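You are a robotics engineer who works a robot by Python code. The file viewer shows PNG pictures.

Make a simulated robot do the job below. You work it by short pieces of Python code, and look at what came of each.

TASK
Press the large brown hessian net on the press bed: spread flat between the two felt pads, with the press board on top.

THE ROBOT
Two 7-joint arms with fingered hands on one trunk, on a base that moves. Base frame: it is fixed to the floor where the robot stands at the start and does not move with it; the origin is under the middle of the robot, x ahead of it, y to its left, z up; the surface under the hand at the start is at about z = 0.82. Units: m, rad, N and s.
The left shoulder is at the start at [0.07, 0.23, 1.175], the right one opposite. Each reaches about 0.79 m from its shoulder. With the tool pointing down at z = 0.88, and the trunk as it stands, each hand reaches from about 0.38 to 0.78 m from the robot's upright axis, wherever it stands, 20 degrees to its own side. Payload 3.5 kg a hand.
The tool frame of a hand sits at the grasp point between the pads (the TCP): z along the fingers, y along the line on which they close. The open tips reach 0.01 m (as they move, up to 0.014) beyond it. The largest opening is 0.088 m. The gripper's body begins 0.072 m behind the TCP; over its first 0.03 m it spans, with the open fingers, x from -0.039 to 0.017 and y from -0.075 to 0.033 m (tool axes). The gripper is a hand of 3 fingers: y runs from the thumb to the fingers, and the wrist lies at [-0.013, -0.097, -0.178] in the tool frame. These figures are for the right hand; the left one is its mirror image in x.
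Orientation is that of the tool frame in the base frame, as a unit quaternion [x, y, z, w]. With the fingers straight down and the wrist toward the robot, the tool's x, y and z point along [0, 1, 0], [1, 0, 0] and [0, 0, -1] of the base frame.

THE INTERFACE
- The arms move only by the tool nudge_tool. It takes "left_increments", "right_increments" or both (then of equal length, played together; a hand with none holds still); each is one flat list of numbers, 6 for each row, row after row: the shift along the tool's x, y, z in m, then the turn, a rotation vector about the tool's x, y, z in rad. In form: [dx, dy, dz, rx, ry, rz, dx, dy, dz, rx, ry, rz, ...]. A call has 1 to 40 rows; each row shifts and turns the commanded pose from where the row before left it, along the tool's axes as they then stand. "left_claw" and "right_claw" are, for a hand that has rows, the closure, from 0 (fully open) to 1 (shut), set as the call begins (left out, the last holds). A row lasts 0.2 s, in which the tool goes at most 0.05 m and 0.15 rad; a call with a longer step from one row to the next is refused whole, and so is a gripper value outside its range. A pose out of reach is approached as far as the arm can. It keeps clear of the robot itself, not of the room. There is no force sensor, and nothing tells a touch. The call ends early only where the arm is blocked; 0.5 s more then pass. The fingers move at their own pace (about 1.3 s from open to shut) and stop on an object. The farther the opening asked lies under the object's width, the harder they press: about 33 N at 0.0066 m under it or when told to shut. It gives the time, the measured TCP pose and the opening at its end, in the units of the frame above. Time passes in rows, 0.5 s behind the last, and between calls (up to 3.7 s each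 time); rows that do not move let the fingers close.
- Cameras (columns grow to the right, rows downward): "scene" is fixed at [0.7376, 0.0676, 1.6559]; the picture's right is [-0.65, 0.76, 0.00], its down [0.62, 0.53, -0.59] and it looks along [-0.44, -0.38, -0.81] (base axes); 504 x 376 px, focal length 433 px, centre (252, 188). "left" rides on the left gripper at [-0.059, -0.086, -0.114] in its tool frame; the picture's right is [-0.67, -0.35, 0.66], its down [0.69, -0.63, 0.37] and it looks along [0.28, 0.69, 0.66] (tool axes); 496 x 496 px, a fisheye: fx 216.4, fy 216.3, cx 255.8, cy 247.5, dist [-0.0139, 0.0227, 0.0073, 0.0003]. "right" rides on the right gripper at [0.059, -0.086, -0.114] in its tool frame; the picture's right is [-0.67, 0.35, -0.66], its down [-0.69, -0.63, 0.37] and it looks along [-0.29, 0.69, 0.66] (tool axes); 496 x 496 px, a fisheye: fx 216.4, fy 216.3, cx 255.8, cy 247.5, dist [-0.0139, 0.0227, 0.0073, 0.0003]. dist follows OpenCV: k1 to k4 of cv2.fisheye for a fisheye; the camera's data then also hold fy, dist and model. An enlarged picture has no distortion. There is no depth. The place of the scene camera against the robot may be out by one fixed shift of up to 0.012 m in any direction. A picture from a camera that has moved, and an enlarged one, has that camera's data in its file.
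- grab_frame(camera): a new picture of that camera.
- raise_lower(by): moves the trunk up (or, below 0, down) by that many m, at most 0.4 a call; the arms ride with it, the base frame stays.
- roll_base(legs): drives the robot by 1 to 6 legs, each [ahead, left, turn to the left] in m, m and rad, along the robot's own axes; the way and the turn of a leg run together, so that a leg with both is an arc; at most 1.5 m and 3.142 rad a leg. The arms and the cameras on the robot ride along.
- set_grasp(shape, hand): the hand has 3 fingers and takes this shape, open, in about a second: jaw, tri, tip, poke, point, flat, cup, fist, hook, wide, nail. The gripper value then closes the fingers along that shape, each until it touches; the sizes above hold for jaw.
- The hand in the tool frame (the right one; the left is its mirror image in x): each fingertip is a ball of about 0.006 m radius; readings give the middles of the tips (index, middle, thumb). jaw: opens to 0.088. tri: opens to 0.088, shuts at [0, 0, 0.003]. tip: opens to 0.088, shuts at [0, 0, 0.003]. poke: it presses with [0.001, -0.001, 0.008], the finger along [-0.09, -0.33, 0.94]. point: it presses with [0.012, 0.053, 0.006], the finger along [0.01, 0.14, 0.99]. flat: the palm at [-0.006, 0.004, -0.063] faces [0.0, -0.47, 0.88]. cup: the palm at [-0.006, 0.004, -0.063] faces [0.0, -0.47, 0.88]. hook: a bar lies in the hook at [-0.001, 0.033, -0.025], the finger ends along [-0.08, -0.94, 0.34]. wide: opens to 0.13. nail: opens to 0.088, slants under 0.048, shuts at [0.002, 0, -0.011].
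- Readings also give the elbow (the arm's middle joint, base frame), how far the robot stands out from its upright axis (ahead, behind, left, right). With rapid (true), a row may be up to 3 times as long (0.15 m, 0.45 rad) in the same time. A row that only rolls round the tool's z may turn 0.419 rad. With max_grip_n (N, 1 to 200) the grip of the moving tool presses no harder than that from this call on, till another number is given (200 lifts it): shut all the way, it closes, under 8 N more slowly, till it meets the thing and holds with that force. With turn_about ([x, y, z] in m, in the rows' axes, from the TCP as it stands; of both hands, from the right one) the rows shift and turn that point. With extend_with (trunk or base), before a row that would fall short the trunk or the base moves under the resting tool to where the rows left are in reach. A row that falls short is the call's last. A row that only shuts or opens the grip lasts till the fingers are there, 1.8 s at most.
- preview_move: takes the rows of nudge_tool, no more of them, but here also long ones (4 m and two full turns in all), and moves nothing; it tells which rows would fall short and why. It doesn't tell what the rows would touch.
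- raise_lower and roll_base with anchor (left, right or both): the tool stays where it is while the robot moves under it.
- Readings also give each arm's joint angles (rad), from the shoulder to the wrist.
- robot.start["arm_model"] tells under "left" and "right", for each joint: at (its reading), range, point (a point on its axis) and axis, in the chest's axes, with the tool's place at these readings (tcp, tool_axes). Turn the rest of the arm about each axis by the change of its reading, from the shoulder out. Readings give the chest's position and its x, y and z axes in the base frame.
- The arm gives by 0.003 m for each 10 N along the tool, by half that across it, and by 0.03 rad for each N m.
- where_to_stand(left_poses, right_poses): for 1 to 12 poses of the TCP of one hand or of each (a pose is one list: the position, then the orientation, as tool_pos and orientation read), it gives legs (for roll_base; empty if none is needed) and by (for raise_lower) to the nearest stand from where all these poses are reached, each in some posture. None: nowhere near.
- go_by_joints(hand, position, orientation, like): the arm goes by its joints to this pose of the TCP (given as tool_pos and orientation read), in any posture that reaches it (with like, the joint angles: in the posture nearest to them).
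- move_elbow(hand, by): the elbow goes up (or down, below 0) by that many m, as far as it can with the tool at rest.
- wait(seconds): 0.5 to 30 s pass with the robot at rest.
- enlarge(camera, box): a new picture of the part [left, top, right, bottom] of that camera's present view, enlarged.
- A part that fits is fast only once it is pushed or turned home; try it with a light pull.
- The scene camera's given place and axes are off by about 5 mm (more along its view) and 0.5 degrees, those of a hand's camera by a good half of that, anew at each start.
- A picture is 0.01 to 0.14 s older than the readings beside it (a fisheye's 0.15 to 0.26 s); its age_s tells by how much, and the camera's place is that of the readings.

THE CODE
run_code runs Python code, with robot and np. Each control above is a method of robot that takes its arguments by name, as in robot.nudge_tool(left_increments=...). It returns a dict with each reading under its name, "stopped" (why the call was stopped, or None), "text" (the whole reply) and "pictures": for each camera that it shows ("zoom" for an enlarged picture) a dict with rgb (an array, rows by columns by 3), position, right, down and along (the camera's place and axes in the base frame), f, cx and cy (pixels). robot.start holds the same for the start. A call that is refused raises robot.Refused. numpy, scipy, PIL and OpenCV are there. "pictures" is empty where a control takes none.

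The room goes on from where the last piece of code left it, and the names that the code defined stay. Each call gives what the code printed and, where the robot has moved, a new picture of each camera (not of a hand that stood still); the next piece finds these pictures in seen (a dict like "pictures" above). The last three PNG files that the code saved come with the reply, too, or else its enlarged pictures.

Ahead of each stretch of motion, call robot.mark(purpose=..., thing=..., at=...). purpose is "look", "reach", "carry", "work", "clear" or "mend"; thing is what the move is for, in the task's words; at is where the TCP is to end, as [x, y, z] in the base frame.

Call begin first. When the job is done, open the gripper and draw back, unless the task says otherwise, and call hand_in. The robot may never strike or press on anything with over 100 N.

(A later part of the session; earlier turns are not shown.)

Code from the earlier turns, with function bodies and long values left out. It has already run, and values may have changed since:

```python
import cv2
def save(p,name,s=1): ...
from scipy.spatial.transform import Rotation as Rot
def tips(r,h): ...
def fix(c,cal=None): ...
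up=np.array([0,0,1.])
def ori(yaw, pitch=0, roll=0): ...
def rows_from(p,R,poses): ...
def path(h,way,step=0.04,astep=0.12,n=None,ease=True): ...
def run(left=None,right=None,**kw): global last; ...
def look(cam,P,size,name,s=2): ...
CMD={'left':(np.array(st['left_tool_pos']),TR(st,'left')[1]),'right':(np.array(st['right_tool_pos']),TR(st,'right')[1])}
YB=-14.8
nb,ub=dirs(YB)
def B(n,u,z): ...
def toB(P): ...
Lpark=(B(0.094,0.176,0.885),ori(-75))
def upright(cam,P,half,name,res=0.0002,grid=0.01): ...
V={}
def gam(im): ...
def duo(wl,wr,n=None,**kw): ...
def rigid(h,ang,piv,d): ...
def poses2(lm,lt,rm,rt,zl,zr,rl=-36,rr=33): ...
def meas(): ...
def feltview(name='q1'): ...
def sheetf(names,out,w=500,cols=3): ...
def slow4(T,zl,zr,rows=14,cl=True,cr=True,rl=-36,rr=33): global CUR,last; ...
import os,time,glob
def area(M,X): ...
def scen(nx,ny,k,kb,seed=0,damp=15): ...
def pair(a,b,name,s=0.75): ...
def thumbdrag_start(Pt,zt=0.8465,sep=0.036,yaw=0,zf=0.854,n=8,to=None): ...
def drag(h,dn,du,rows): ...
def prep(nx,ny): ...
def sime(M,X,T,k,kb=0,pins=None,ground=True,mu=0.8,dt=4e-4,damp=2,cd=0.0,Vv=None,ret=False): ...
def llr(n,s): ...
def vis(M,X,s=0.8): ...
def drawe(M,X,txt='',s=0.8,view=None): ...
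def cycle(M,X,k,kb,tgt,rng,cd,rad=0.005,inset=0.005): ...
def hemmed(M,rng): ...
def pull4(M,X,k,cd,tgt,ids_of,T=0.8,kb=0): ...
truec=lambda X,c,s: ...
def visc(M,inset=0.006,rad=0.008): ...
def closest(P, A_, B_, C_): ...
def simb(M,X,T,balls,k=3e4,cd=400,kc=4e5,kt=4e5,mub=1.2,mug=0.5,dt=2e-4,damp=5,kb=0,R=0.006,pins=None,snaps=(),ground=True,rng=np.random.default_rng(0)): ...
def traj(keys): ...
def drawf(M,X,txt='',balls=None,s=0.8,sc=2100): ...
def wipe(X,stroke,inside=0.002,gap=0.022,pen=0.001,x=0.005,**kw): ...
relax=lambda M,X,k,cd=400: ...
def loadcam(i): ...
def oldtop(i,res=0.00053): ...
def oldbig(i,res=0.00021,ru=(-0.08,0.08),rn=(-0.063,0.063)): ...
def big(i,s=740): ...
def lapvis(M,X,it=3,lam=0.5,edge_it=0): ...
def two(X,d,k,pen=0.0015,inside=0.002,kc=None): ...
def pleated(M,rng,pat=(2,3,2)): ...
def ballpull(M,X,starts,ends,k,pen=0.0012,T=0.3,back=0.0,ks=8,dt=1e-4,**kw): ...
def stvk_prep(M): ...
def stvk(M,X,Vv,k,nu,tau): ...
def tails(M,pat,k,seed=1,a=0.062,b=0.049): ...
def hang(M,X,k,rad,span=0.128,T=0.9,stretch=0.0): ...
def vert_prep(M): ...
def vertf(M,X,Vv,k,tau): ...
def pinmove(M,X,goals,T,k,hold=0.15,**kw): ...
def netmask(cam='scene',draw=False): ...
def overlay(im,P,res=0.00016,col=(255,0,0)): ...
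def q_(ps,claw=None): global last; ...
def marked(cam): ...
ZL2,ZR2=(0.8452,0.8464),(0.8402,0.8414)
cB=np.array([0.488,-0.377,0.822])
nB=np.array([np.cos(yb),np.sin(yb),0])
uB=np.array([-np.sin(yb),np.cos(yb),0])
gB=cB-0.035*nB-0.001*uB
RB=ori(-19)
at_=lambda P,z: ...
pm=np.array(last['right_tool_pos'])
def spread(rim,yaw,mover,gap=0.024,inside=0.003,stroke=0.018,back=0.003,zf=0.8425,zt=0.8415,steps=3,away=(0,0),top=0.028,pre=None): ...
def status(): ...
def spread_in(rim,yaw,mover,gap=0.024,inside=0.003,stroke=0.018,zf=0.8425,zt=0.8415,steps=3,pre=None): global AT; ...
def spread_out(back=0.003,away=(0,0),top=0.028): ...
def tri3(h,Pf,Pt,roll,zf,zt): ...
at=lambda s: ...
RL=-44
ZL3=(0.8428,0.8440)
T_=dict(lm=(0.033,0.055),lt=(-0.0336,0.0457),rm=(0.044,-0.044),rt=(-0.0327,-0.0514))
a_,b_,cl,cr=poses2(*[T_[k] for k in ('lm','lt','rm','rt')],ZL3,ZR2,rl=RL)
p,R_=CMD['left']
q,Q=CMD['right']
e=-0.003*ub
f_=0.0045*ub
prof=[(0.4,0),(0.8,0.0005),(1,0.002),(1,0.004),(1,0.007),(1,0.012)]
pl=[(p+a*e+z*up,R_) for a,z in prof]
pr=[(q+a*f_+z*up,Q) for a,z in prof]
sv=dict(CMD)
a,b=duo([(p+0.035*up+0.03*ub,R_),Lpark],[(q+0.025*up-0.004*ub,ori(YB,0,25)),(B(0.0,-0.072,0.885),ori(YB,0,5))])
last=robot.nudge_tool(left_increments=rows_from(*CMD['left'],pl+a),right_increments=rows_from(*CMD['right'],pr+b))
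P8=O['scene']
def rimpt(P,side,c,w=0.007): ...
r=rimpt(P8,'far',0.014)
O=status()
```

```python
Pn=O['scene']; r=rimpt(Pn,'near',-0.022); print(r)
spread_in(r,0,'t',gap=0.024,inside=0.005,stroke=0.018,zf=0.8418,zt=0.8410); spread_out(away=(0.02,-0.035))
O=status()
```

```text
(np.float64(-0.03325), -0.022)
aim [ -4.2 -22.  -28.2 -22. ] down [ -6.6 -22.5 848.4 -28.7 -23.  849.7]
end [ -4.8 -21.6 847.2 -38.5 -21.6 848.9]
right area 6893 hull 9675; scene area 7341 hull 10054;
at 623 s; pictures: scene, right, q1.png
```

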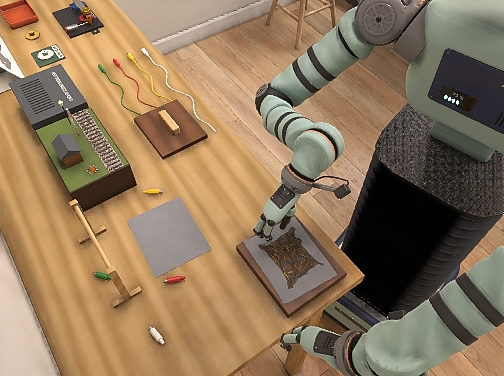

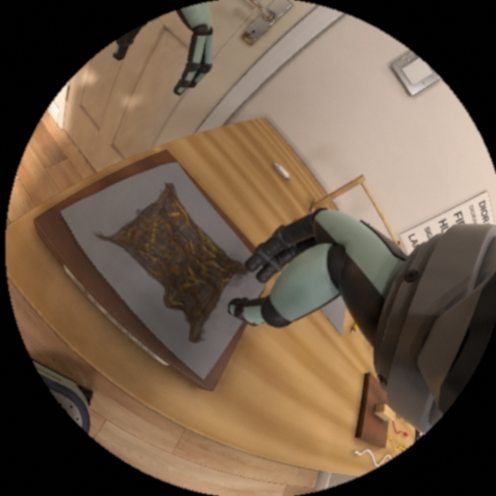

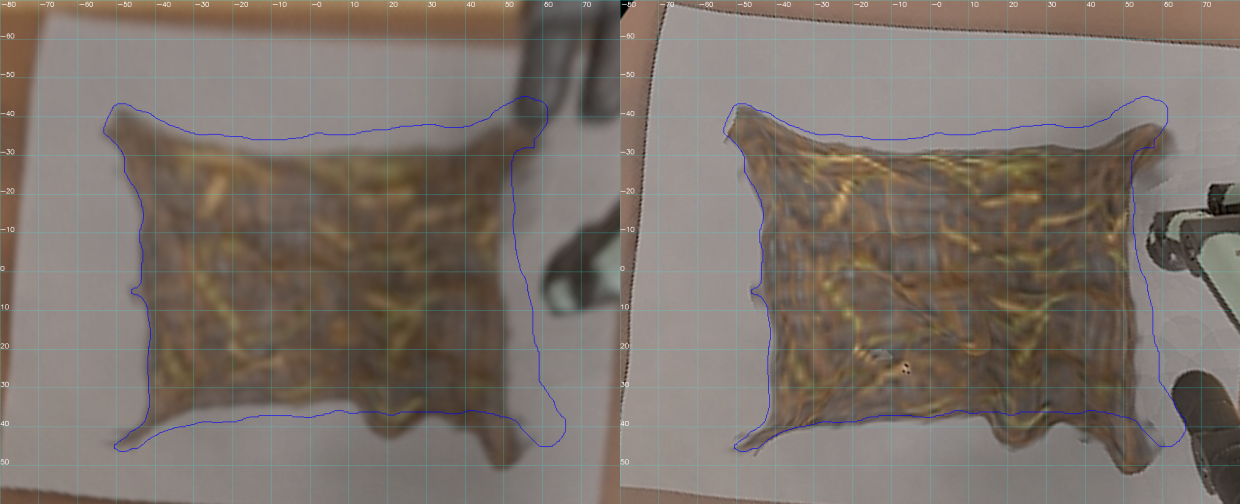

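```python
Pn=O['scene']; r=rimpt(Pn,'far',0.008); print(r)
spread_in(r,0,'f',gap=0.024,inside=0.0025,stroke=0.018,zf=0.8412,zt=0.8412); spread_out(away=(0.0,-0.05))
O=status()
```

```text
(np.float64(0.03075), 0.008)
aim [28.2  8.   4.2  8. ] down [ 28.4   7.4 847.6   4.6   7.7 849.5]
end [ 47.4   9.8 848.2   5.1   9.7 849. ]
right area 7656 hull 12125; scene area 8099 hull 11820;
at 628 s; pictures: scene, right, q1.png
```

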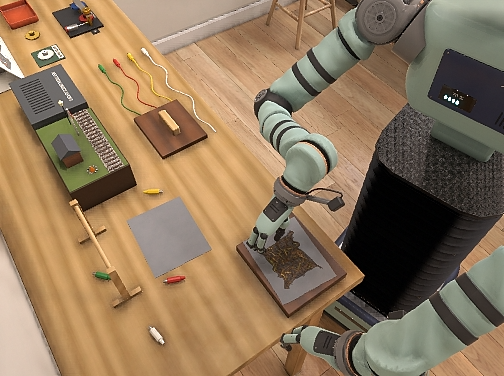

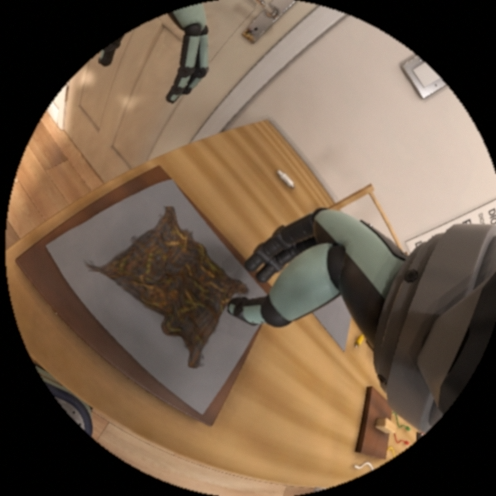

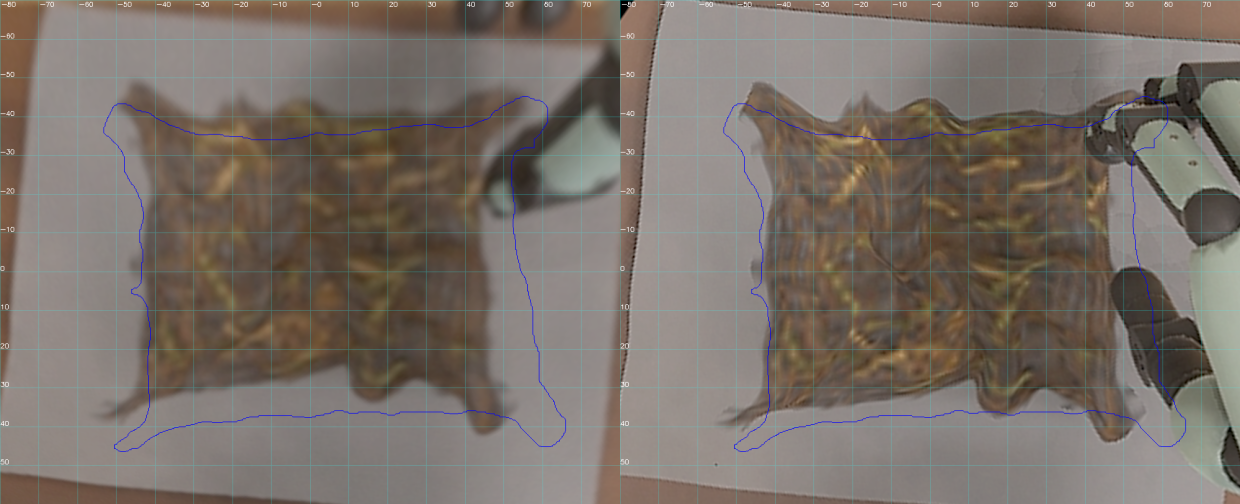

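```python
def hover4(W,offl=(-0.0033,0.0),offr=(-0.001,0.0012),pre_r=None):
    global last,T_
    T_={k:tuple(np.array(v)-(offl if k[0]=='l' else offr)) for k,v in W.items()}
    a_,b_,cl,cr=poses2(*[T_[k] for k in ('lm','lt','rm','rt')],(0.858,0.858),(0.855,0.855),rl=RL)
    robot.mark(purpose='reach',thing='large brown hessian net',at=[float(v) for v in b_[0]])
    pl,pr=duo([(a_[0]+0.025*up+0.04*ub,a_[1]),a_],(pre_r or [])+[(b_[0]+0.015*up,b_[1]),b_],astep=0.135)
    last=robot.nudge_tool(left_increments=rows_from(*CMD['left'],pl),right_increments=rows_from(*CMD['right'],pr),left_claw=float(cl),right_claw=float(cr),max_grip_n=1); CMD['left']=pl[-1]; CMD['right']=pr[-1]
    print(last['stopped'],round(cl,2),round(cr,2),meas())
def press4(W):
    global last,T_,OFFS
    m=meas(); OFFS={k:np.mean([m[k[0]+j][:2]-np.array(T_[k[0]+j]) for j in 'mt'],0) for k in W}
    dzl=np.mean([m['lm'][2],m['lt'][2]])-0.858; dzr=np.mean([m['rm'][2],m['rt'][2]])-0.855
    globals()['ZL4']=(0.8408-dzl,0.842-dzl); globals()['ZR4']=(0.8412-dzr,0.8424-dzr); print('off',{k:np.round(v,4) for k,v in OFFS.items()},dzl,dzr)
    T_={k:tuple(np.array(v)-OFFS[k]) for k,v in W.items()}
    a_,b_,cl,cr=poses2(*[T_[k] for k in ('lm','lt','rm','rt')],ZL4,ZR4,rl=RL)
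    robot.mark(purpose='work',thing='large brown hessian net',at=[float(v) for v in B(0.002,-0.056,0.85)])
    pl,pr=duo([(a_[0]+0.011*up,a_[1]),a_],[(b_[0]+0.011*up,b_[1]),b_],n=5)
    last=robot.nudge_tool(left_increments=rows_from(*CMD['left'],pl),right_increments=rows_from(*CMD['right'],pr),left_claw=float(cl),right_claw=float(cr),max_grip_n=1); CMD['left']=pl[-1]; CMD['right']=pr[-1]; print(last['stopped'],meas())
W_=dict(lm=(0.0435,0.043),lt=(-0.0355,0.0455),rm=(0.042,-0.0475),rt=(-0.038,-0.045))
hover4(W_); pair(marked('left'),marked('right'),'q1.png',s=0.66)
```

```text
dist [0.225 0.219 0.211 0.202 0.192 0.181 0.169 0.156 0.141 0.125 0.101 0.088]
every row is in reach
None 0.25 0.24 {'lm': array([0.0467, 0.0431, 0.8565]), 'lt': array([-0.0327,  0.0443,  0.8549]), 'rm': array([ 0.0422, -0.0498,  0.8588]), 'rt': array([-0.0368, -0.0481,  0.8578])}
at 631 s; pictures: scene, right, left, q1.png
```

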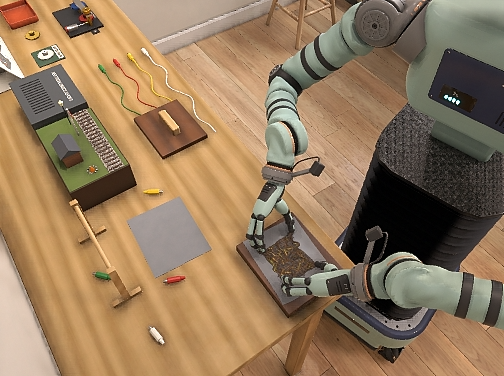

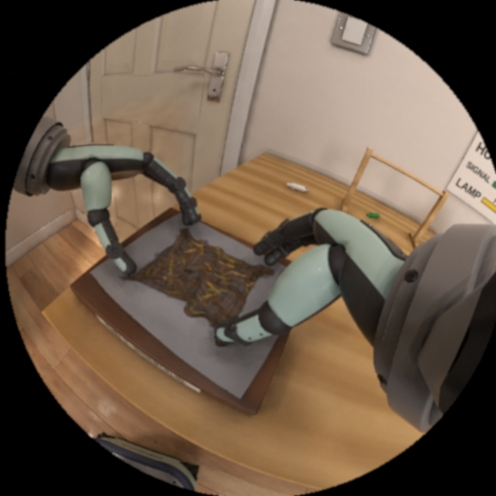

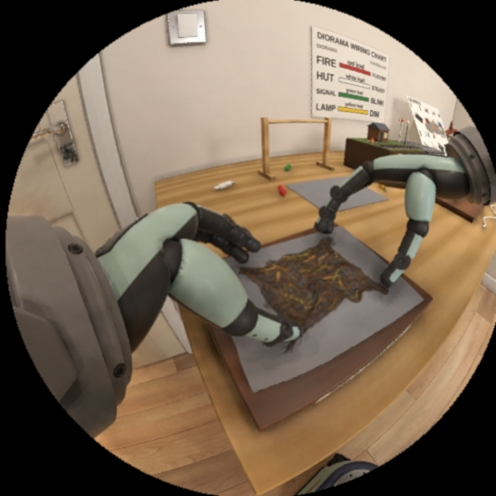

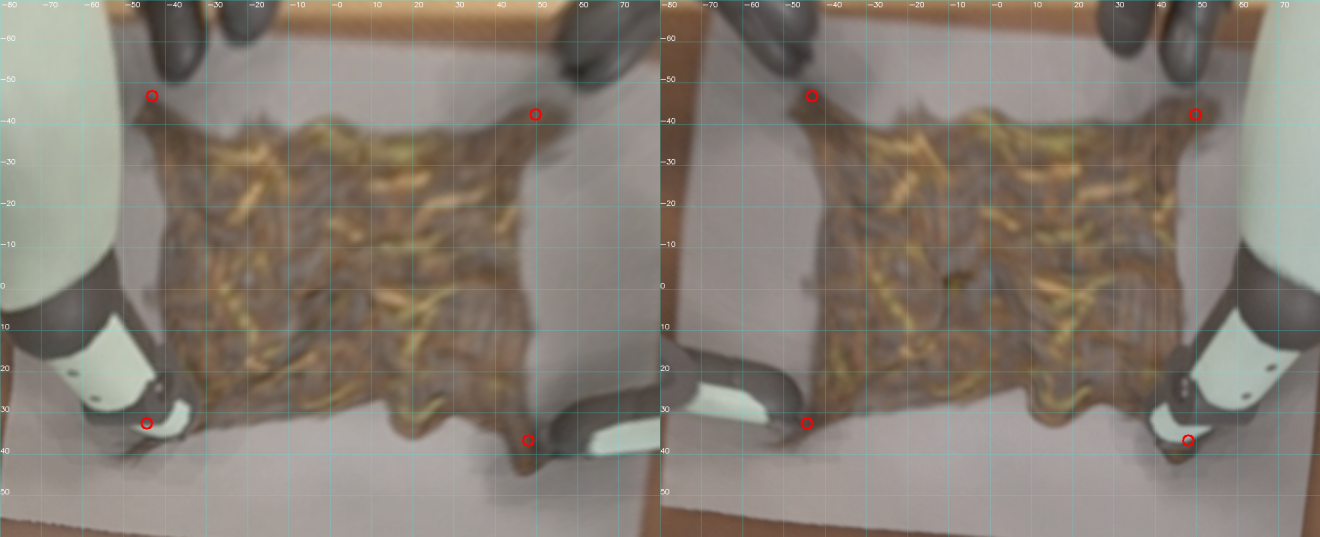

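```python
W_=dict(lm=(0.0425,0.043),lt=(-0.0345,0.0445),rm=(0.042,-0.0485),rt=(-0.0375,-0.046))
press4(W_)
G_=dict(lm=(0.0405,0.0625),lt=(-0.0425,0.060),rm=(0.045,-0.0575),rt=(-0.038,-0.0625))
def pullto(W,G,stages=(0.35,0.7,1.0),rows=4):
    for w in stages: slow4({k:tuple(np.array(W[k])*(1-w)+np.array(G[k])*w-OFFS[k]) for k in W},ZL4,ZR4,rows=rows,rl=RL,cl=w<0.9,cr=w<0.9)
W2=dict(W_); G1=dict(lm=(0.041,0.056),lt=(-0.0415,0.0545),rm=(0.0445,-0.0545),rt=(-0.038,-0.057))
pullto(W_,G1,stages=(0.5,0.899)); pullto(G1,G_,stages=(1.0,),rows=6)
feltview('q2')
```

```text
off {'lm': array([-0.0003, -0.0005]), 'lt': array([-0.0003, -0.0005]), 'rm': array([-0.0003, -0.0015]), 'rt': array([-0.0003, -0.0015])} -0.002260394406859212 0.00330494391819669
dist [0.087 0.086 0.086 0.086 0.086]
every row is in reach
None {'lm': array([0.0424, 0.044 , 0.8469]), 'lt': array([-0.0367,  0.0439,  0.8471]), 'rm': array([ 0.0403, -0.0466,  0.8468]), 'rt': array([-0.0413, -0.0429,  0.8486])}
None claws 0.243 0.228 {'lm': array([0.0423, 0.0475, 0.8481]), 'lt': array([-0.0379,  0.0464,  0.8476]), 'rm': array([ 0.0407, -0.0464,  0.8469]), 'rt': array([-0.0403, -0.0426,  0.848 ])}
far 0.0939 near 0.089 left 0.0801 right 0.081 diag 0.1222 0.1215
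None claws 0.217 0.214 {'lm': array([0.0411, 0.054 , 0.8475]), 'lt': array([-0.0423,  0.0514,  0.848 ]), 'rm': array([ 0.042 , -0.0475,  0.8498]), 'rt': array([-0.0404, -0.0478,  0.8495])}
far 0.1015 near 0.0992 left 0.0834 right 0.0825 diag 0.1305 0.1299
None claws 0.204 0.203 {'lm': array([0.0387, 0.0602, 0.8477]), 'lt': array([-0.0406,  0.0557,  0.849 ]), 'rm': array([ 0.0433, -0.0537,  0.8478]), 'rt': array([-0.0399, -0.0567,  0.8485])}
far 0.114 near 0.1124 left 0.0794 right 0.0833 diag 0.1409 0.1379
at 637 s; pictures: scene, right, left, q2.png
```

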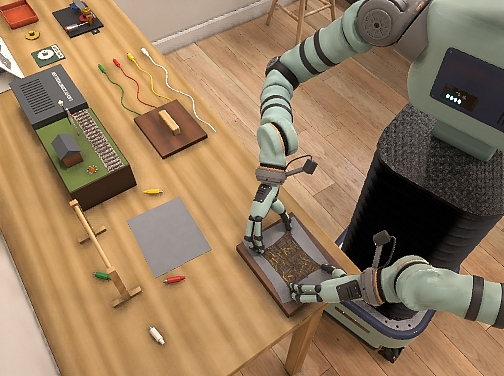

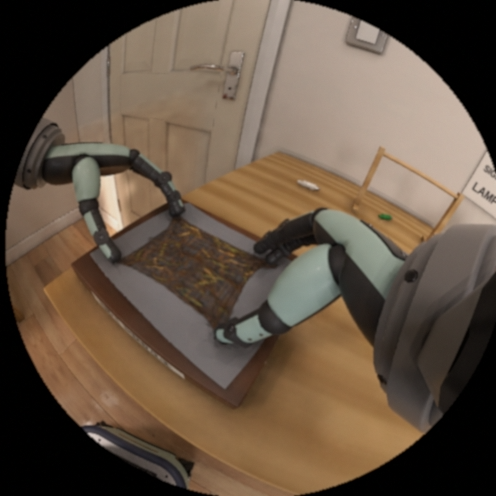

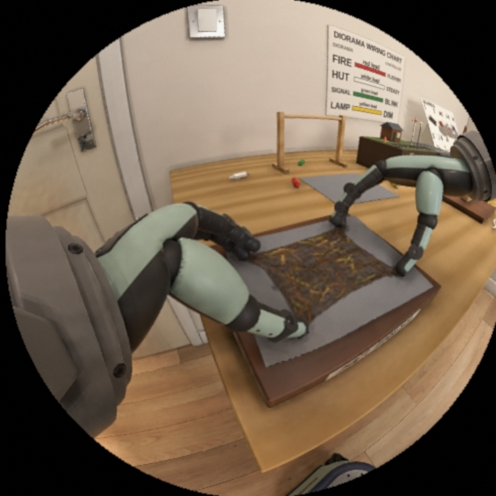

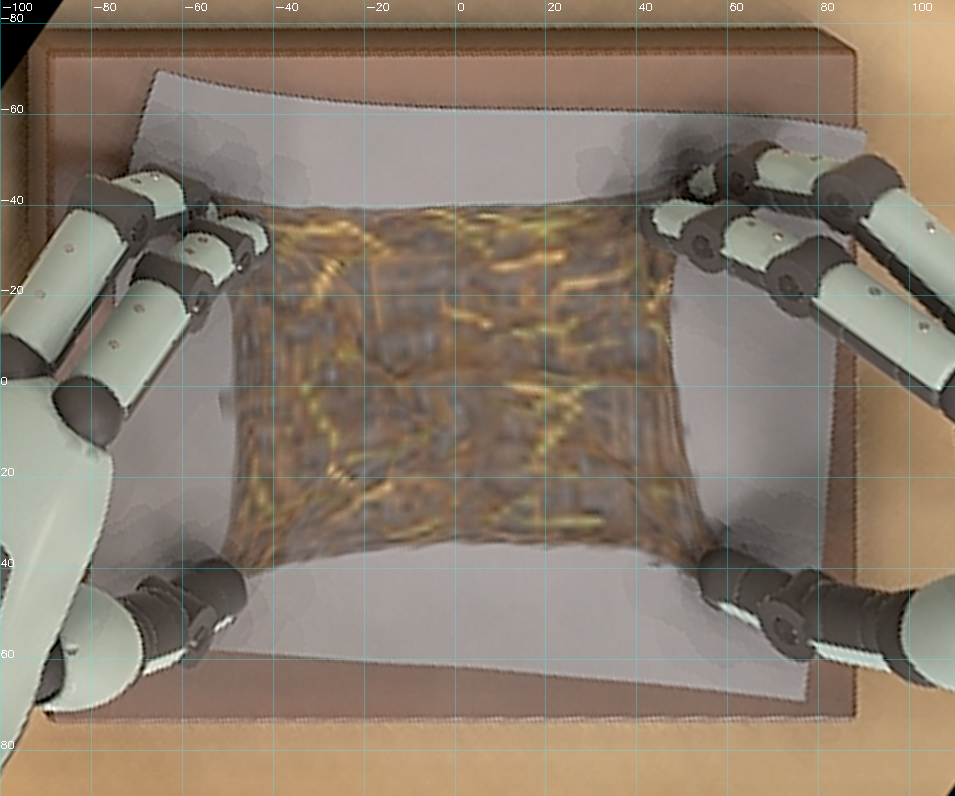

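```python
robot.mark(purpose='mend',thing='felt pad',at=[float(v) for v in rigid('right',4.5,(0,0),(0,0.002))[0]])
a_=rigid('left',4.5,(0,0),(0,0.0005)); b_=rigid('right',4.5,(0,0),(0,0.002))
pl=path('left',[a_],n=5,ease=False); pr=path('right',[b_],n=5,ease=False)
A_=dict(left_increments=rows_from(*CMD['left'],pl),right_increments=rows_from(*CMD['right'],pr)); t=robot.preview_move(**A_)['text']; print(t.split('\n')[0])
if t.startswith('every row'):
    last=robot.nudge_tool(**A_); CMD['left']=pl[-1]; CMD['right']=pr[-1]; print(last['stopped'],meas()); feltview('q2')
    for h in ('left','right'): print(h,toB(CMD[h][0])-toB(np.array(last[h+'_tool_pos'])))
```

```text
every row is in reach
None {'lm': array([0.0337, 0.0635, 0.8465]), 'lt': array([-0.046 ,  0.0522,  0.8474]), 'rm': array([ 0.0438, -0.0501,  0.8476]), 'rt': array([-0.0371, -0.059 ,  0.8471])}
left [ 0.0016  0.0015 -0.0016]
right [ 0.0017  0.0008 -0.0081]
at 639 s; pictures: scene, right, left, q2.png
```

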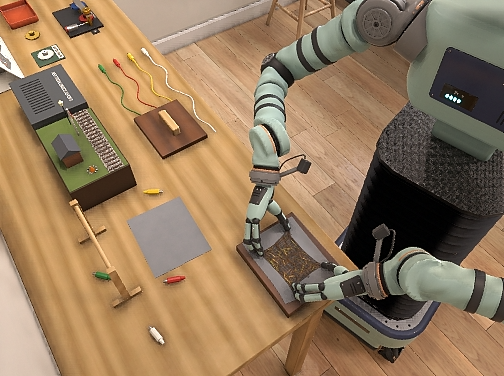

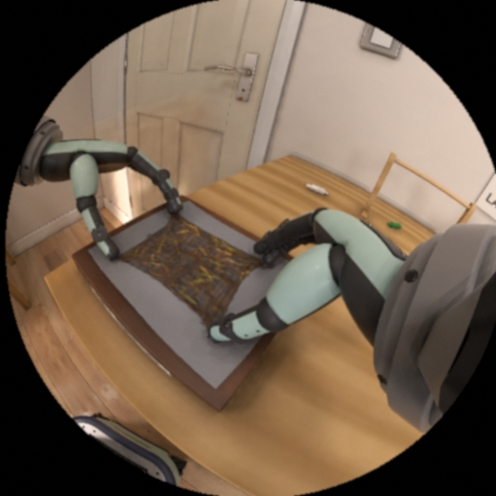

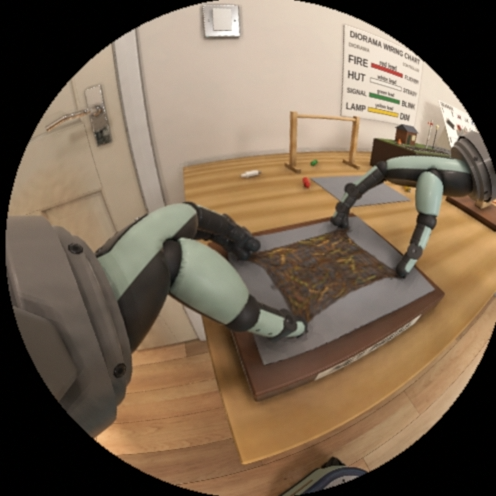

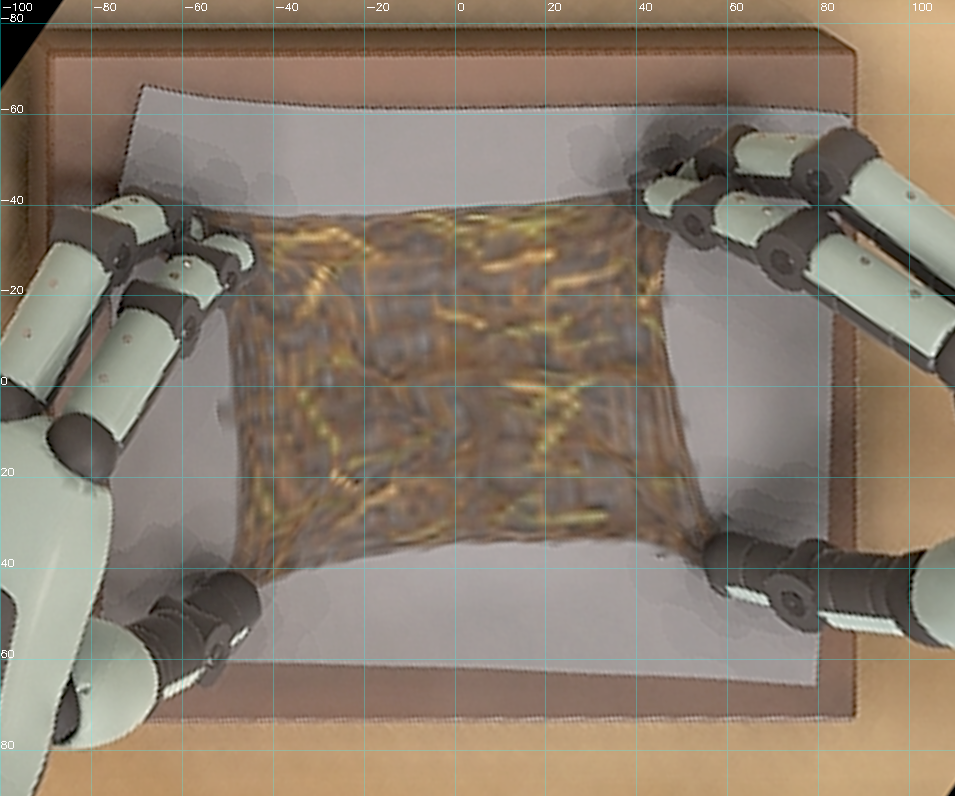

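```python
robot.mark(purpose='clear',thing='large brown hessian net',at=[float(v) for v in B(0.003,-0.056,0.865)])
p,R_=CMD['left']; q,Q=CMD['right']; e=-0.0028*ub; f_=0.0035*ub
prof=[(0.4,0,0.0015),(0.8,0.0,0.003),(1,0.0012,0.005),(1,0.003,0.007),(1,0.005,0.009),(1,0.008,0.012),(1,0.013,0.017)]
pl=[(p+a*e+z*up,R_) for a,z,_ in prof]; pr=[(q+a*f_+z*up,Q) for a,_,z in prof]
last=robot.nudge_tool(left_increments=rows_from(*CMD['left'],pl),right_increments=rows_from(*CMD['right'],pr)); CMD['left']=pl[-1]; CMD['right']=pr[-1]; print(last['stopped'],meas())
feltview('q2'); im=upright('right',B(0,0.0,0.844),0.08,'q1',res=0.00024)
```

```text
None {'lm': array([0.0338, 0.064 , 0.8538]), 'lt': array([-0.046 ,  0.0541,  0.8553]), 'rm': array([ 0.049 , -0.0448,  0.8561]), 'rt': array([-0.0335, -0.0573,  0.8575])}
at 640 s; pictures: scene, right, left, q2.png, q1.png
```

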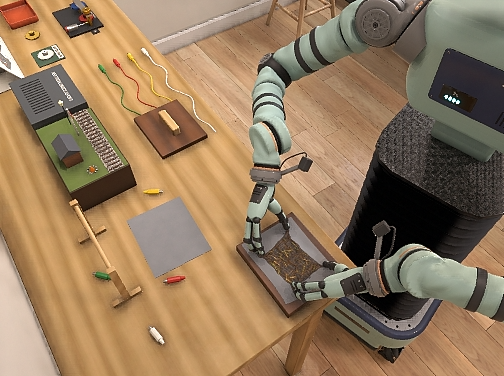

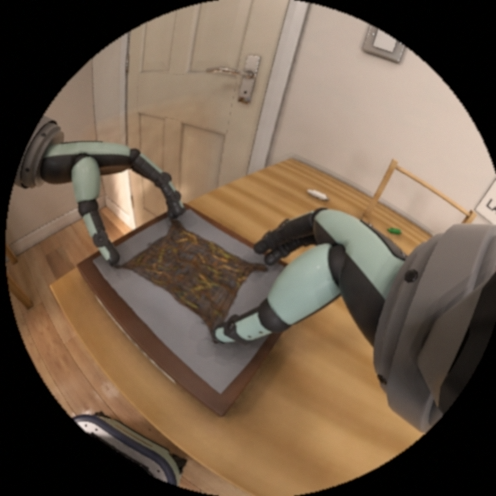

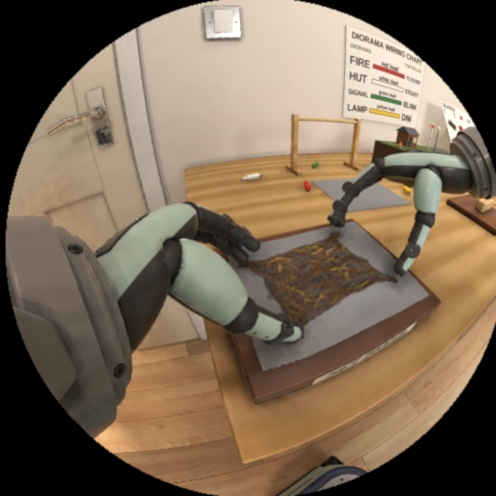

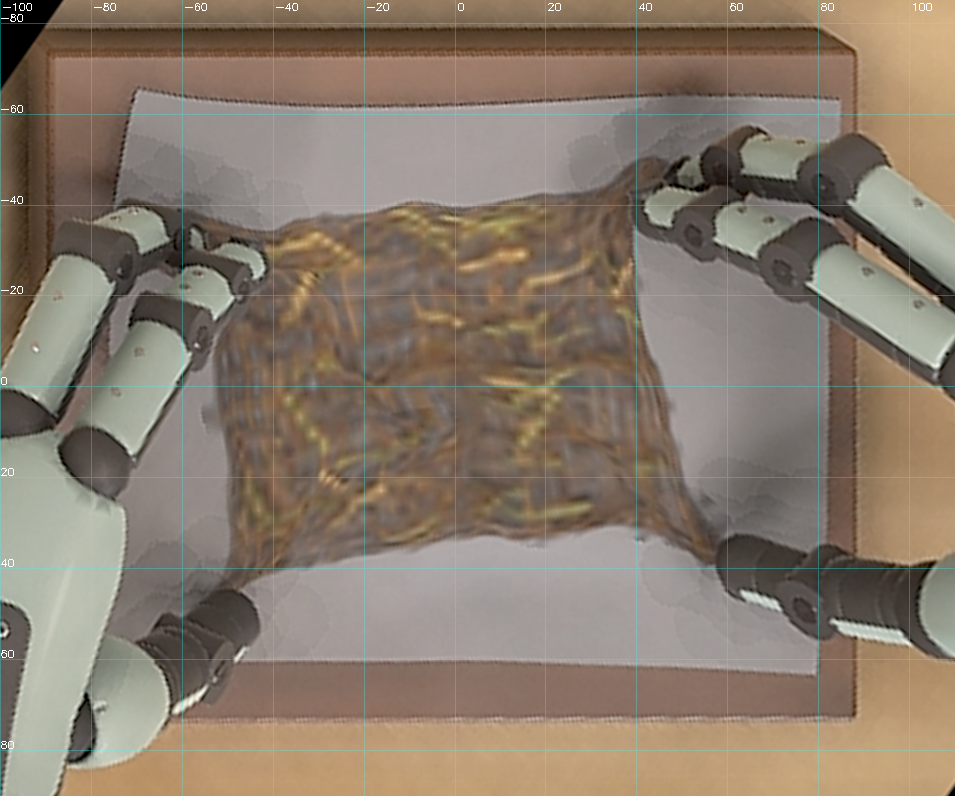

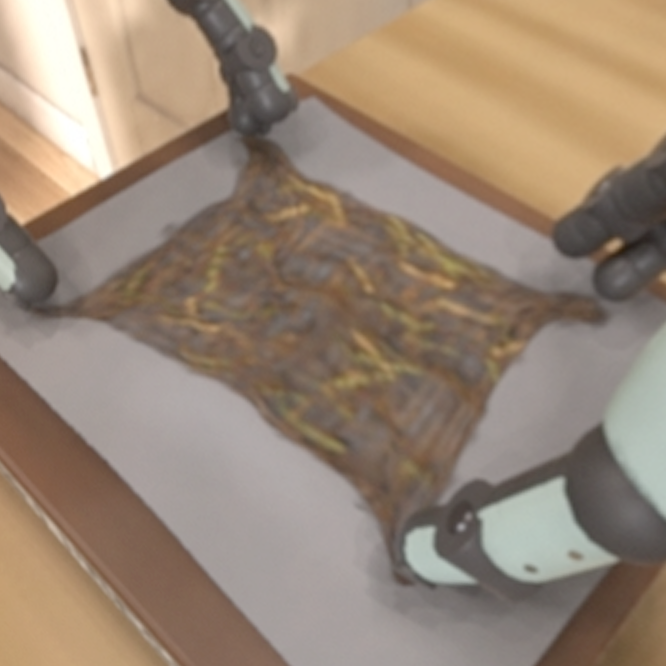

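```python
robot.mark(purpose='reach',thing='felt pad',at=[float(gB[0]),float(gB[1]),0.83])
p,R_=CMD['left']; q,Q=CMD['right']
pl,pr=duo([(p+0.025*up+0.025*ub,R_),Lpark],[(q+0.025*up-0.03*ub,ori(YB+2,0,25)),(at_(gB,0.876)+0.02*uB,RB),(at_(gB,0.838),RB)])
last=robot.nudge_tool(left_increments=rows_from(*CMD['left'],pl),right_increments=rows_from(*CMD['right'],pr),right_claw=0.6,max_grip_n=15); CMD['left']=pl[-1]; CMD['right']=pr[-1]
pm=np.array(last['right_tool_pos']); print(len(pl),last['stopped'],pm,pm-CMD['right'][0],np.degrees(Rot.from_matrix(RB.T@Rot.from_quat(last['right_orientation']).as_matrix()).as_rotvec()))
print([np.round([(t-cB)@nB,(t-cB)@uB,t[2]],4) for t in tips(last,'right')])
P9,a9,h9=netmask('scene'); print(a9,h9,P9.min(0),P9.max(0)); feltview('q2'); im=upright('left',B(0,0.0,0.844),0.085,'q1',res=0.00026)
```

```text
dist [0.127 0.151 0.171 0.192 0.214 0.238 0.262 0.288 0.312 0.335 0.354 0.368
 0.379 0.384]
left hand would fall short: row 8, 9, 10, 11, 12, 13, 14 (row 8: joint 7 at its end (1 is at the shoulder); short by 0.012 m and 0.105 rad; another posture of the arm reaches the last pose; with extend_with the robot looks for a place from which the rows are in reach)
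Traceback (most recent call last):
  File "code313", line 3, in <module>
    pl,pr=duo([(p+0.025*up+0.025*ub,R_),Lpark],[(q+0.025*up-0.03*ub,ori(YB+2,0,25)),(at_(gB,0.876)+0.02*uB,RB),(at_(gB,0.838),RB)])
          ~~~^^^^^^^^^^^^^^^^^^^^^^^^^^^^^^^^^^^^^^^^^^^^^^^^^^^^^^^^^^^^^^^^^^^^^^^^^^^^^^^^^^^^^^^^^^^^^^^^^^^^^^^^^^^^^^^^^^^^^^
  File "code70", line 7, in duo
    assert t.startswith('every row'); return pl,pr
           ~~~~~~~~~~~~^^^^^^^^^^^^^
AssertionError
at 640 s; pictures: scene
```

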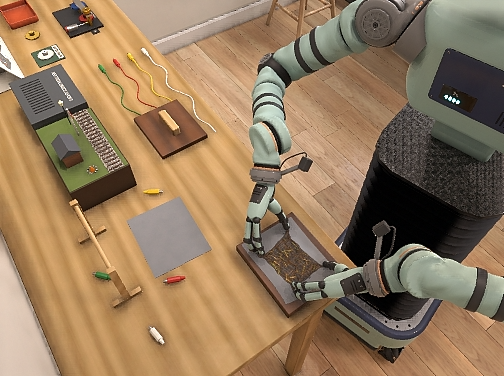

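```python
print(last['left_joint angles'],last['left_elbow'])
opts={'a':[(p+0.025*up+0.025*ub+0.01*nb,ori(YB-5,0,-38)),Lpark],
      'b':[(p+0.025*up+0.025*ub+0.01*nb,ori(YB-10,0,-42)),(B(0.06,0.14,0.89),ori(-55,0,-35)),Lpark],
      'c':[(p+0.025*up+0.025*ub,R_),(B(0.06,0.17,0.90),ori(-45,0,-35))],
      'd':[(p+0.025*up+0.025*ub,R_),(B(0.03,0.19,0.90),ori(-25,0,-40))]}
for k,w in opts.items():
    ps=path('left',w); print(k,len(ps),robot.preview_move(left_increments=rows_from(*CMD['left'],ps))['text'].split('\n')[0][:140])
```

```text
[1.072, 0.623, -1.22, 1.758, -2.854, 0.682, -1.637] [0.2061, 0.345, 1.0101]
a 13 left hand would fall short: row 7, 8, 9, 10, 11, 12, 13 (row 7: joint 7 at its end (1 is at the shoulder); short by 0.012 m and 0.105 rad; a
b 14 left hand would fall short: row 5, 6, 7, 8, 9, 10, 11, 12 (row 5: joint 7 at its end (1 is at the shoulder); short by 0.015 m and 0.105 rad;
c 8 left hand would fall short: row 6, 7, 8 (row 6: joint 7 at its end (1 is at the shoulder); short by 0.02 m and 0.105 rad; another posture of
d 6 every row is in reach
at 640 s; pictures: scene
```

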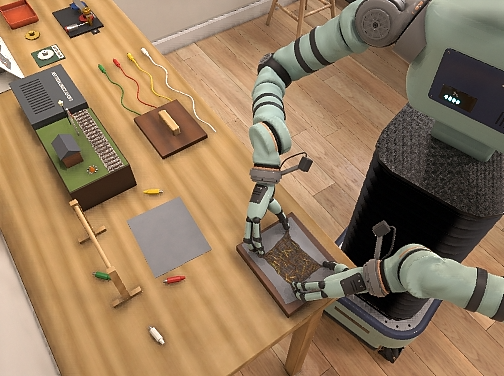

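```python
robot.mark(purpose='reach',thing='felt pad',at=[float(gB[0]),float(gB[1]),0.83])
pl,pr=duo(opts['d'],[(q+0.025*up-0.03*ub,ori(YB+2,0,25)),(at_(gB,0.876)+0.02*uB,RB),(at_(gB,0.838),RB)])
last=robot.nudge_tool(left_increments=rows_from(*CMD['left'],pl),right_increments=rows_from(*CMD['right'],pr),right_claw=0.6,max_grip_n=15); CMD['left']=pl[-1]; CMD['right']=pr[-1]
pm=np.array(last['right_tool_pos']); print(len(pl),last['stopped'],pm,pm-CMD['right'][0],np.degrees(Rot.from_matrix(RB.T@Rot.from_quat(last['right_orientation']).as_matrix()).as_rotvec()))
print([np.round([(t-cB)@nB,(t-cB)@uB,t[2]],4) for t in tips(last,'right')])
P9,a9,h9=netmask('scene'); print(a9,h9,P9.min(0),P9.max(0)); feltview('q2')
```

```text
dist [0.121 0.149 0.182 0.224 0.275 0.327 0.37  0.398 0.412]
every row is in reach
9 None [ 0.4535 -0.3664  0.8434] [-0.0011  0.0002  0.0054] [ 0.133  -0.1865  0.1244]
[array([-0.0137,  0.004 ,  0.8407]), array([-0.0128, -0.0097,  0.8412]), array([-0.06  , -0.0007,  0.8416])]
7694 10594 [-0.0498 -0.058 ] [0.051 0.069]
at 643 s; pictures: scene, right, left, q2.png
```

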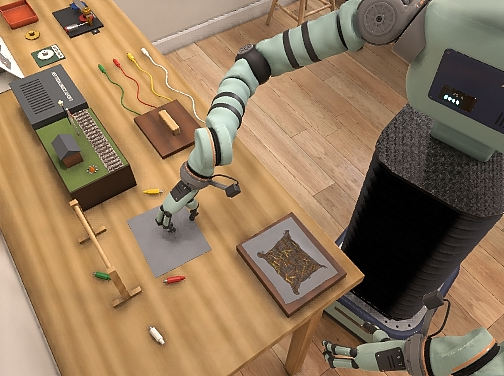

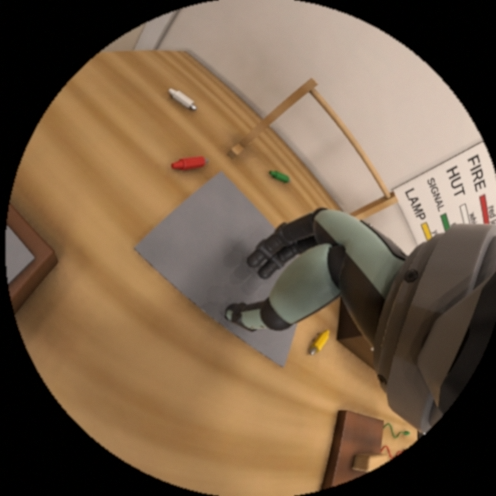

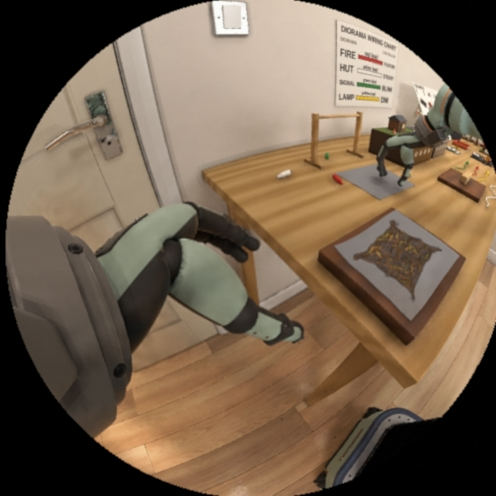

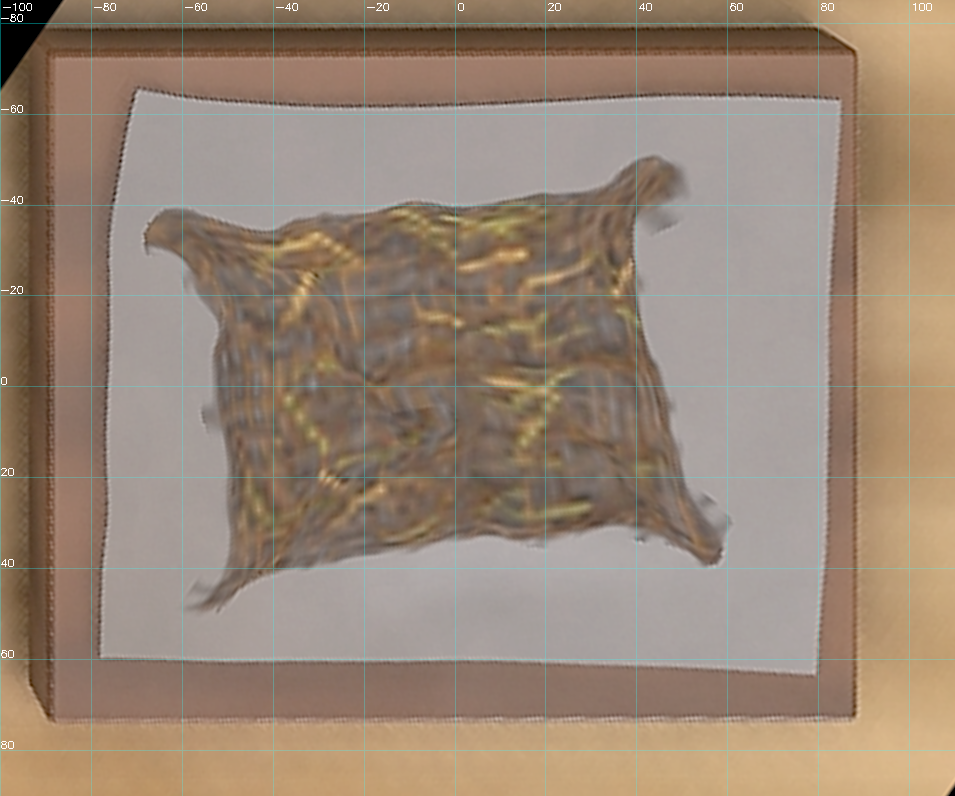

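```python
r=robot.grab_frame(camera='right'); pm=np.array(r.get('right_tool_pos',last['right_tool_pos'])); print(pm,'right_tool_pos' in r)
CMD['right']=(pm.copy(),RB); g=gB+0.0005*nB+0.001*uB
run(right=[(at_(g,z),RB) for z in (0.837,0.831,0.8275,0.8265)])
robot.mark(purpose='carry',thing='felt pad',at=[float(v) for v in B(-0.025,0,0.858)])
run(right=[(at_(g,0.8265),RB)]*6,right_claw=1.0,max_grip_n=15)
run(right=[(at_(g,z)+a*nB,RB) for z,a in ((0.831,0),(0.840,0.001),(0.853,0.003))])
z=look('scene',at_(g,0.835),0.22,None); a=gam(z['rgb']); z=look('left',at_(g,0.835),0.2,None); b=cv2.resize(gam(z['rgb']),(376,376)); save(np.hstack([a,b]),'q1.png')
```

```text
[ 0.4535 -0.3664  0.8434] False
t 643.9 stopped None chest [-0.096, 0.0006, 1.1493]
right pos [ 0.4546 -0.3656  0.8306] err [-0.0008  0.0002  0.0041] rot err [-0.0049 -0.0035 -0.0022] w 0.0334
  tips tool [[0.0048, 0.0226, 0.004], [-0.0084, 0.0233, 0.0022], [-0.0009, -0.024, 0.0037]] 
  tips [[0.4775, -0.3685, 0.8267], [0.4739, -0.3812, 0.8285], [0.4316, -0.3586, 0.8268]] 
  q [0.59, 0.941, -0.419, 1.656, 0.972, -1.484, 1.307] elbow [0.0953, -0.4588, 0.9899]
t 645.6 stopped None chest [-0.095, 0.0008, 1.1484]
right pos [ 0.4553 -0.3665  0.8307] err [-0.0001 -0.0007  0.0042] rot err [-0.0056  0.0009 -0.001 ] w 0.0091
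  tips tool [[0.0054, 0.0113, 0.0033], [-0.0091, 0.0031, 0.0028], [-0.0007, -0.0142, 0.003]] 
  tips [[0.4677, -0.3651, 0.8274], [0.4553, -0.3761, 0.828], [0.4416, -0.3625, 0.8277]] 
  q [0.593, 0.941, -0.421, 1.655, 0.976, -1.485, 1.306] elbow [0.0938, -0.4611, 0.9922]
t 646.7 stopped None chest [-0.0923, -0.0012, 1.1474]
right pos [ 0.4598 -0.3668  0.8525] err [ 0.0016 -0.0001 -0.0005] rot err [-0.0039  0.0021 -0.0022] w 0.0044
  tips tool [[0.0044, 0.0071, 0.0017], [-0.0098, 0.0032, 0.0032], [-0.0001, -0.0068, 0.001]] 
  tips [[0.4679, -0.365, 0.8508], [0.4596, -0.3771, 0.8493], [0.4533, -0.3647, 0.8515]] 
  q [0.62, 0.962, -0.401, 1.679, 1.035, -1.548, 1.323] elbow [0.1014, -0.4596, 1.0011]
at 647 s; pictures: scene, right, q1.png
```

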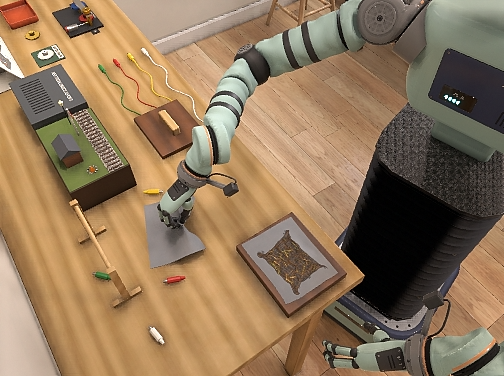

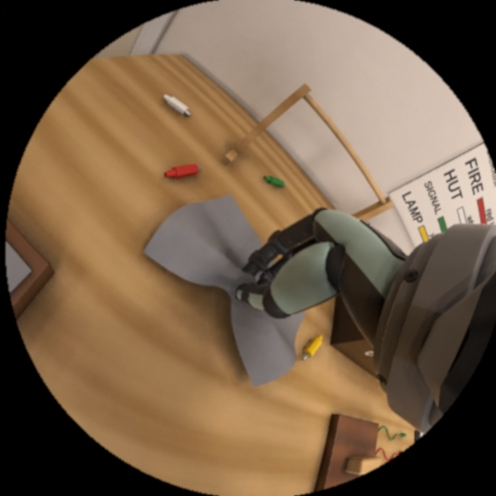

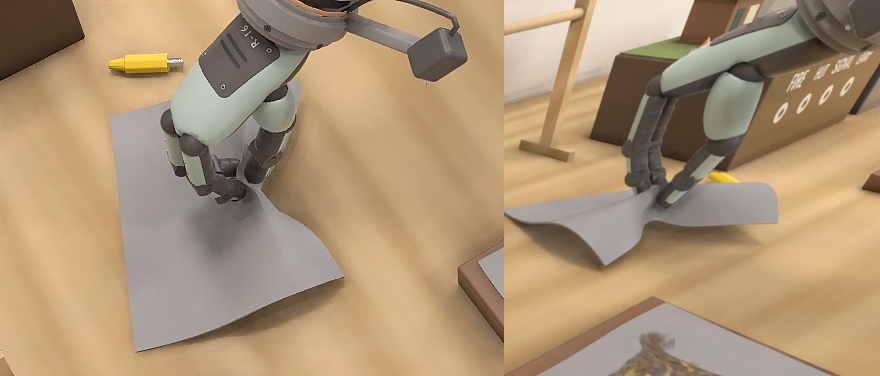

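```python
RBed=ori(YB); tgt=B(0.062,0.0,0.955)
robot.mark(purpose='carry',thing='felt pad',at=[float(v) for v in tgt])
ps=path('right',[(at_(g,0.90)+0.012*nB,RB),(at_(g,0.95)+0.02*nB+0.035*uB,RB),(B(0.066,-0.10,0.962),ori(-16.5)),(tgt,RBed)],step=0.03)
t=robot.preview_move(right_increments=rows_from(*CMD['right'],ps))['text']; assert t.startswith('every row'),t
run(right=ps)
for cam,nm in (('left','a'),('right','b')): upright(cam,tgt-0.055*up,0.11,nm,res=0.00036)
z=look('scene',tgt-0.05*up,0.28,None); sheetf(['a','b'],'q1',w=560,cols=2); save(gam(z['rgb']),'q2.png'); os.remove('a.png'); os.remove('b.png')
```

```text
t 649.9 stopped None chest [-0.092, -0.0008, 1.147]
right pos [ 0.4311 -0.1531  0.9532] err [-0.0006 -0.0017 -0.0018] rot err [-0.0017  0.0088 -0.0027] w 0.0022
  tips tool [[0.004, 0.0059, 0.0022], [-0.008, 0.001, 0.003], [0.0009, -0.0069, 0.0024]] 
  tips [[0.4378, -0.1508, 0.9509], [0.43, -0.1611, 0.9502], [0.4246, -0.1505, 0.9509]] 
  q [1.054, 0.723, -0.682, 1.918, 1.41, -2.283, 2.042] elbow [0.2028, -0.3754, 1.0335]
at 650 s; pictures: scene, right, q1.png, q2.png
```

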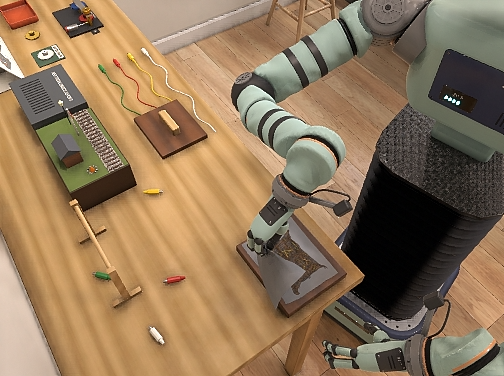

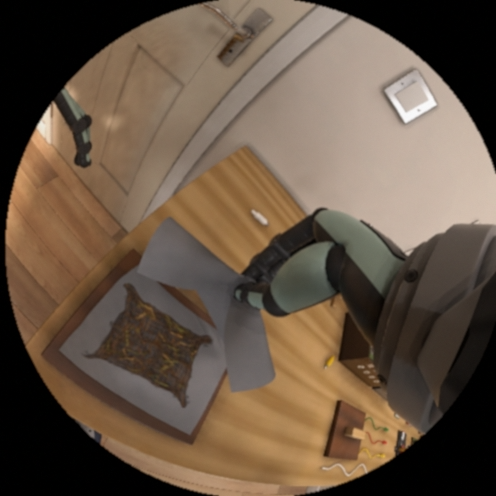

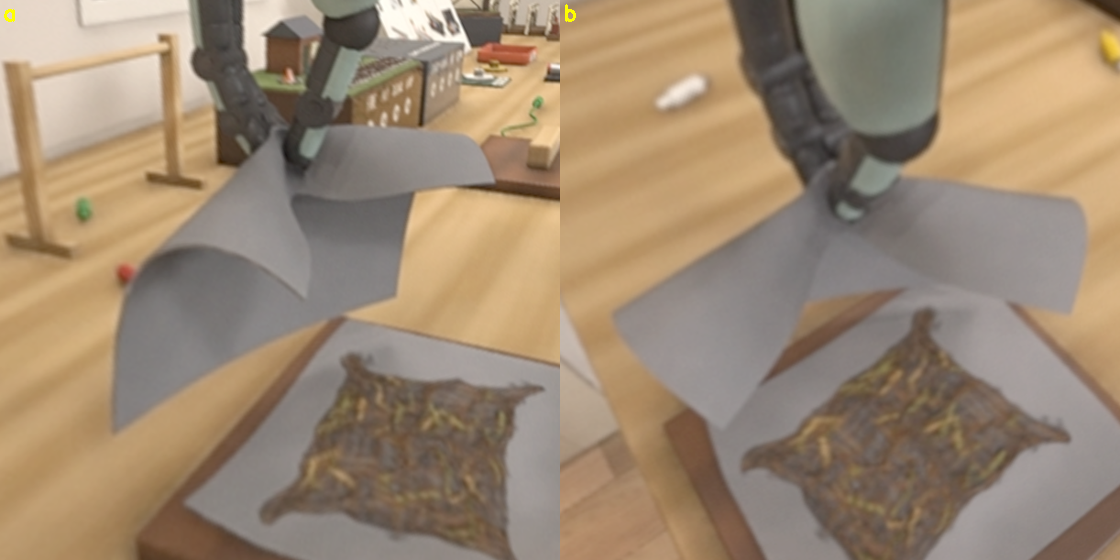

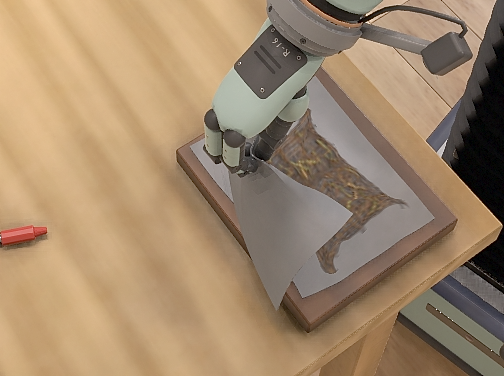

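```python
def tri2(obs):
    A_=np.zeros((3,3)); b_=np.zeros(3); L=[]
    for c,(x,y) in obs:
        d=c['along']+(x-c['cx'])/c['f']*c['right']+(y-c['cy'])/c['f']*c['down']; d=d/np.linalg.norm(d); Pm=np.eye(3)-np.outer(d,d); A_+=Pm; b_+=Pm@c['position']; L.append((Pm,c['position']))
    X=np.linalg.solve(A_,b_); return toB(X),np.round([np.linalg.norm(Pm@(X-o)) for Pm,o in L],4)
s=V['a']['rgb'].shape[0]/560 if 'rgb' in V['a'] else 611/560; zs_=fix(z); print(s)
print('far-left',tri2([(V['a'],(113*s,433*s)),(zs_,(279,309))]),tri2([(V['a'],(113*s,433*s)),(zs_,(279,309)),(V['b'],(55*s,315*s))]))
print('near-left',tri2([(V['a'],(304*s,298*s)),(zs_,(353,213)),(V['b'],(165*s,428*s))]))
print('near-right',tri2([(V['a'],(494*s,182*s)),(V['b'],(512*s,312*s))]))
def ray_(c,x,y):
    d=c['along']+(x-c['cx'])/c['f']*c['right']+(y-c['cy'])/c['f']*c['down']; return c['position'],d
o,d=ray_(V['a'],397*s,296*s)
for zz in (0.86,0.87,0.88,0.89): print('far-right if z',zz,toB(o+d*(zz-o[2])/d[2]))
```

```text
1.0910714285714285
far-left (array([0.091, 0.073, 0.866]), array([0.0001, 0.0001])) (array([0.096 , 0.0782, 0.8795]), array([0.0128, 0.002 , 0.0134]))
near-left (array([0.0242, 0.0641, 0.9295]), array([0.0011, 0.0009, 0.0017]))
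near-right (array([-0.0072, -0.0354,  0.9397]), array([0.0019, 0.0019]))
far-right if z 0.86 [ 0.0389 -0.0864  0.86  ]
far-right if z 0.87 [ 0.0332 -0.0663  0.87  ]
far-right if z 0.88 [ 0.0276 -0.0463  0.88  ]
far-right if z 0.89 [ 0.0219 -0.0263  0.89  ]
at 650 s; pictures: none, as the robot has not moved
```

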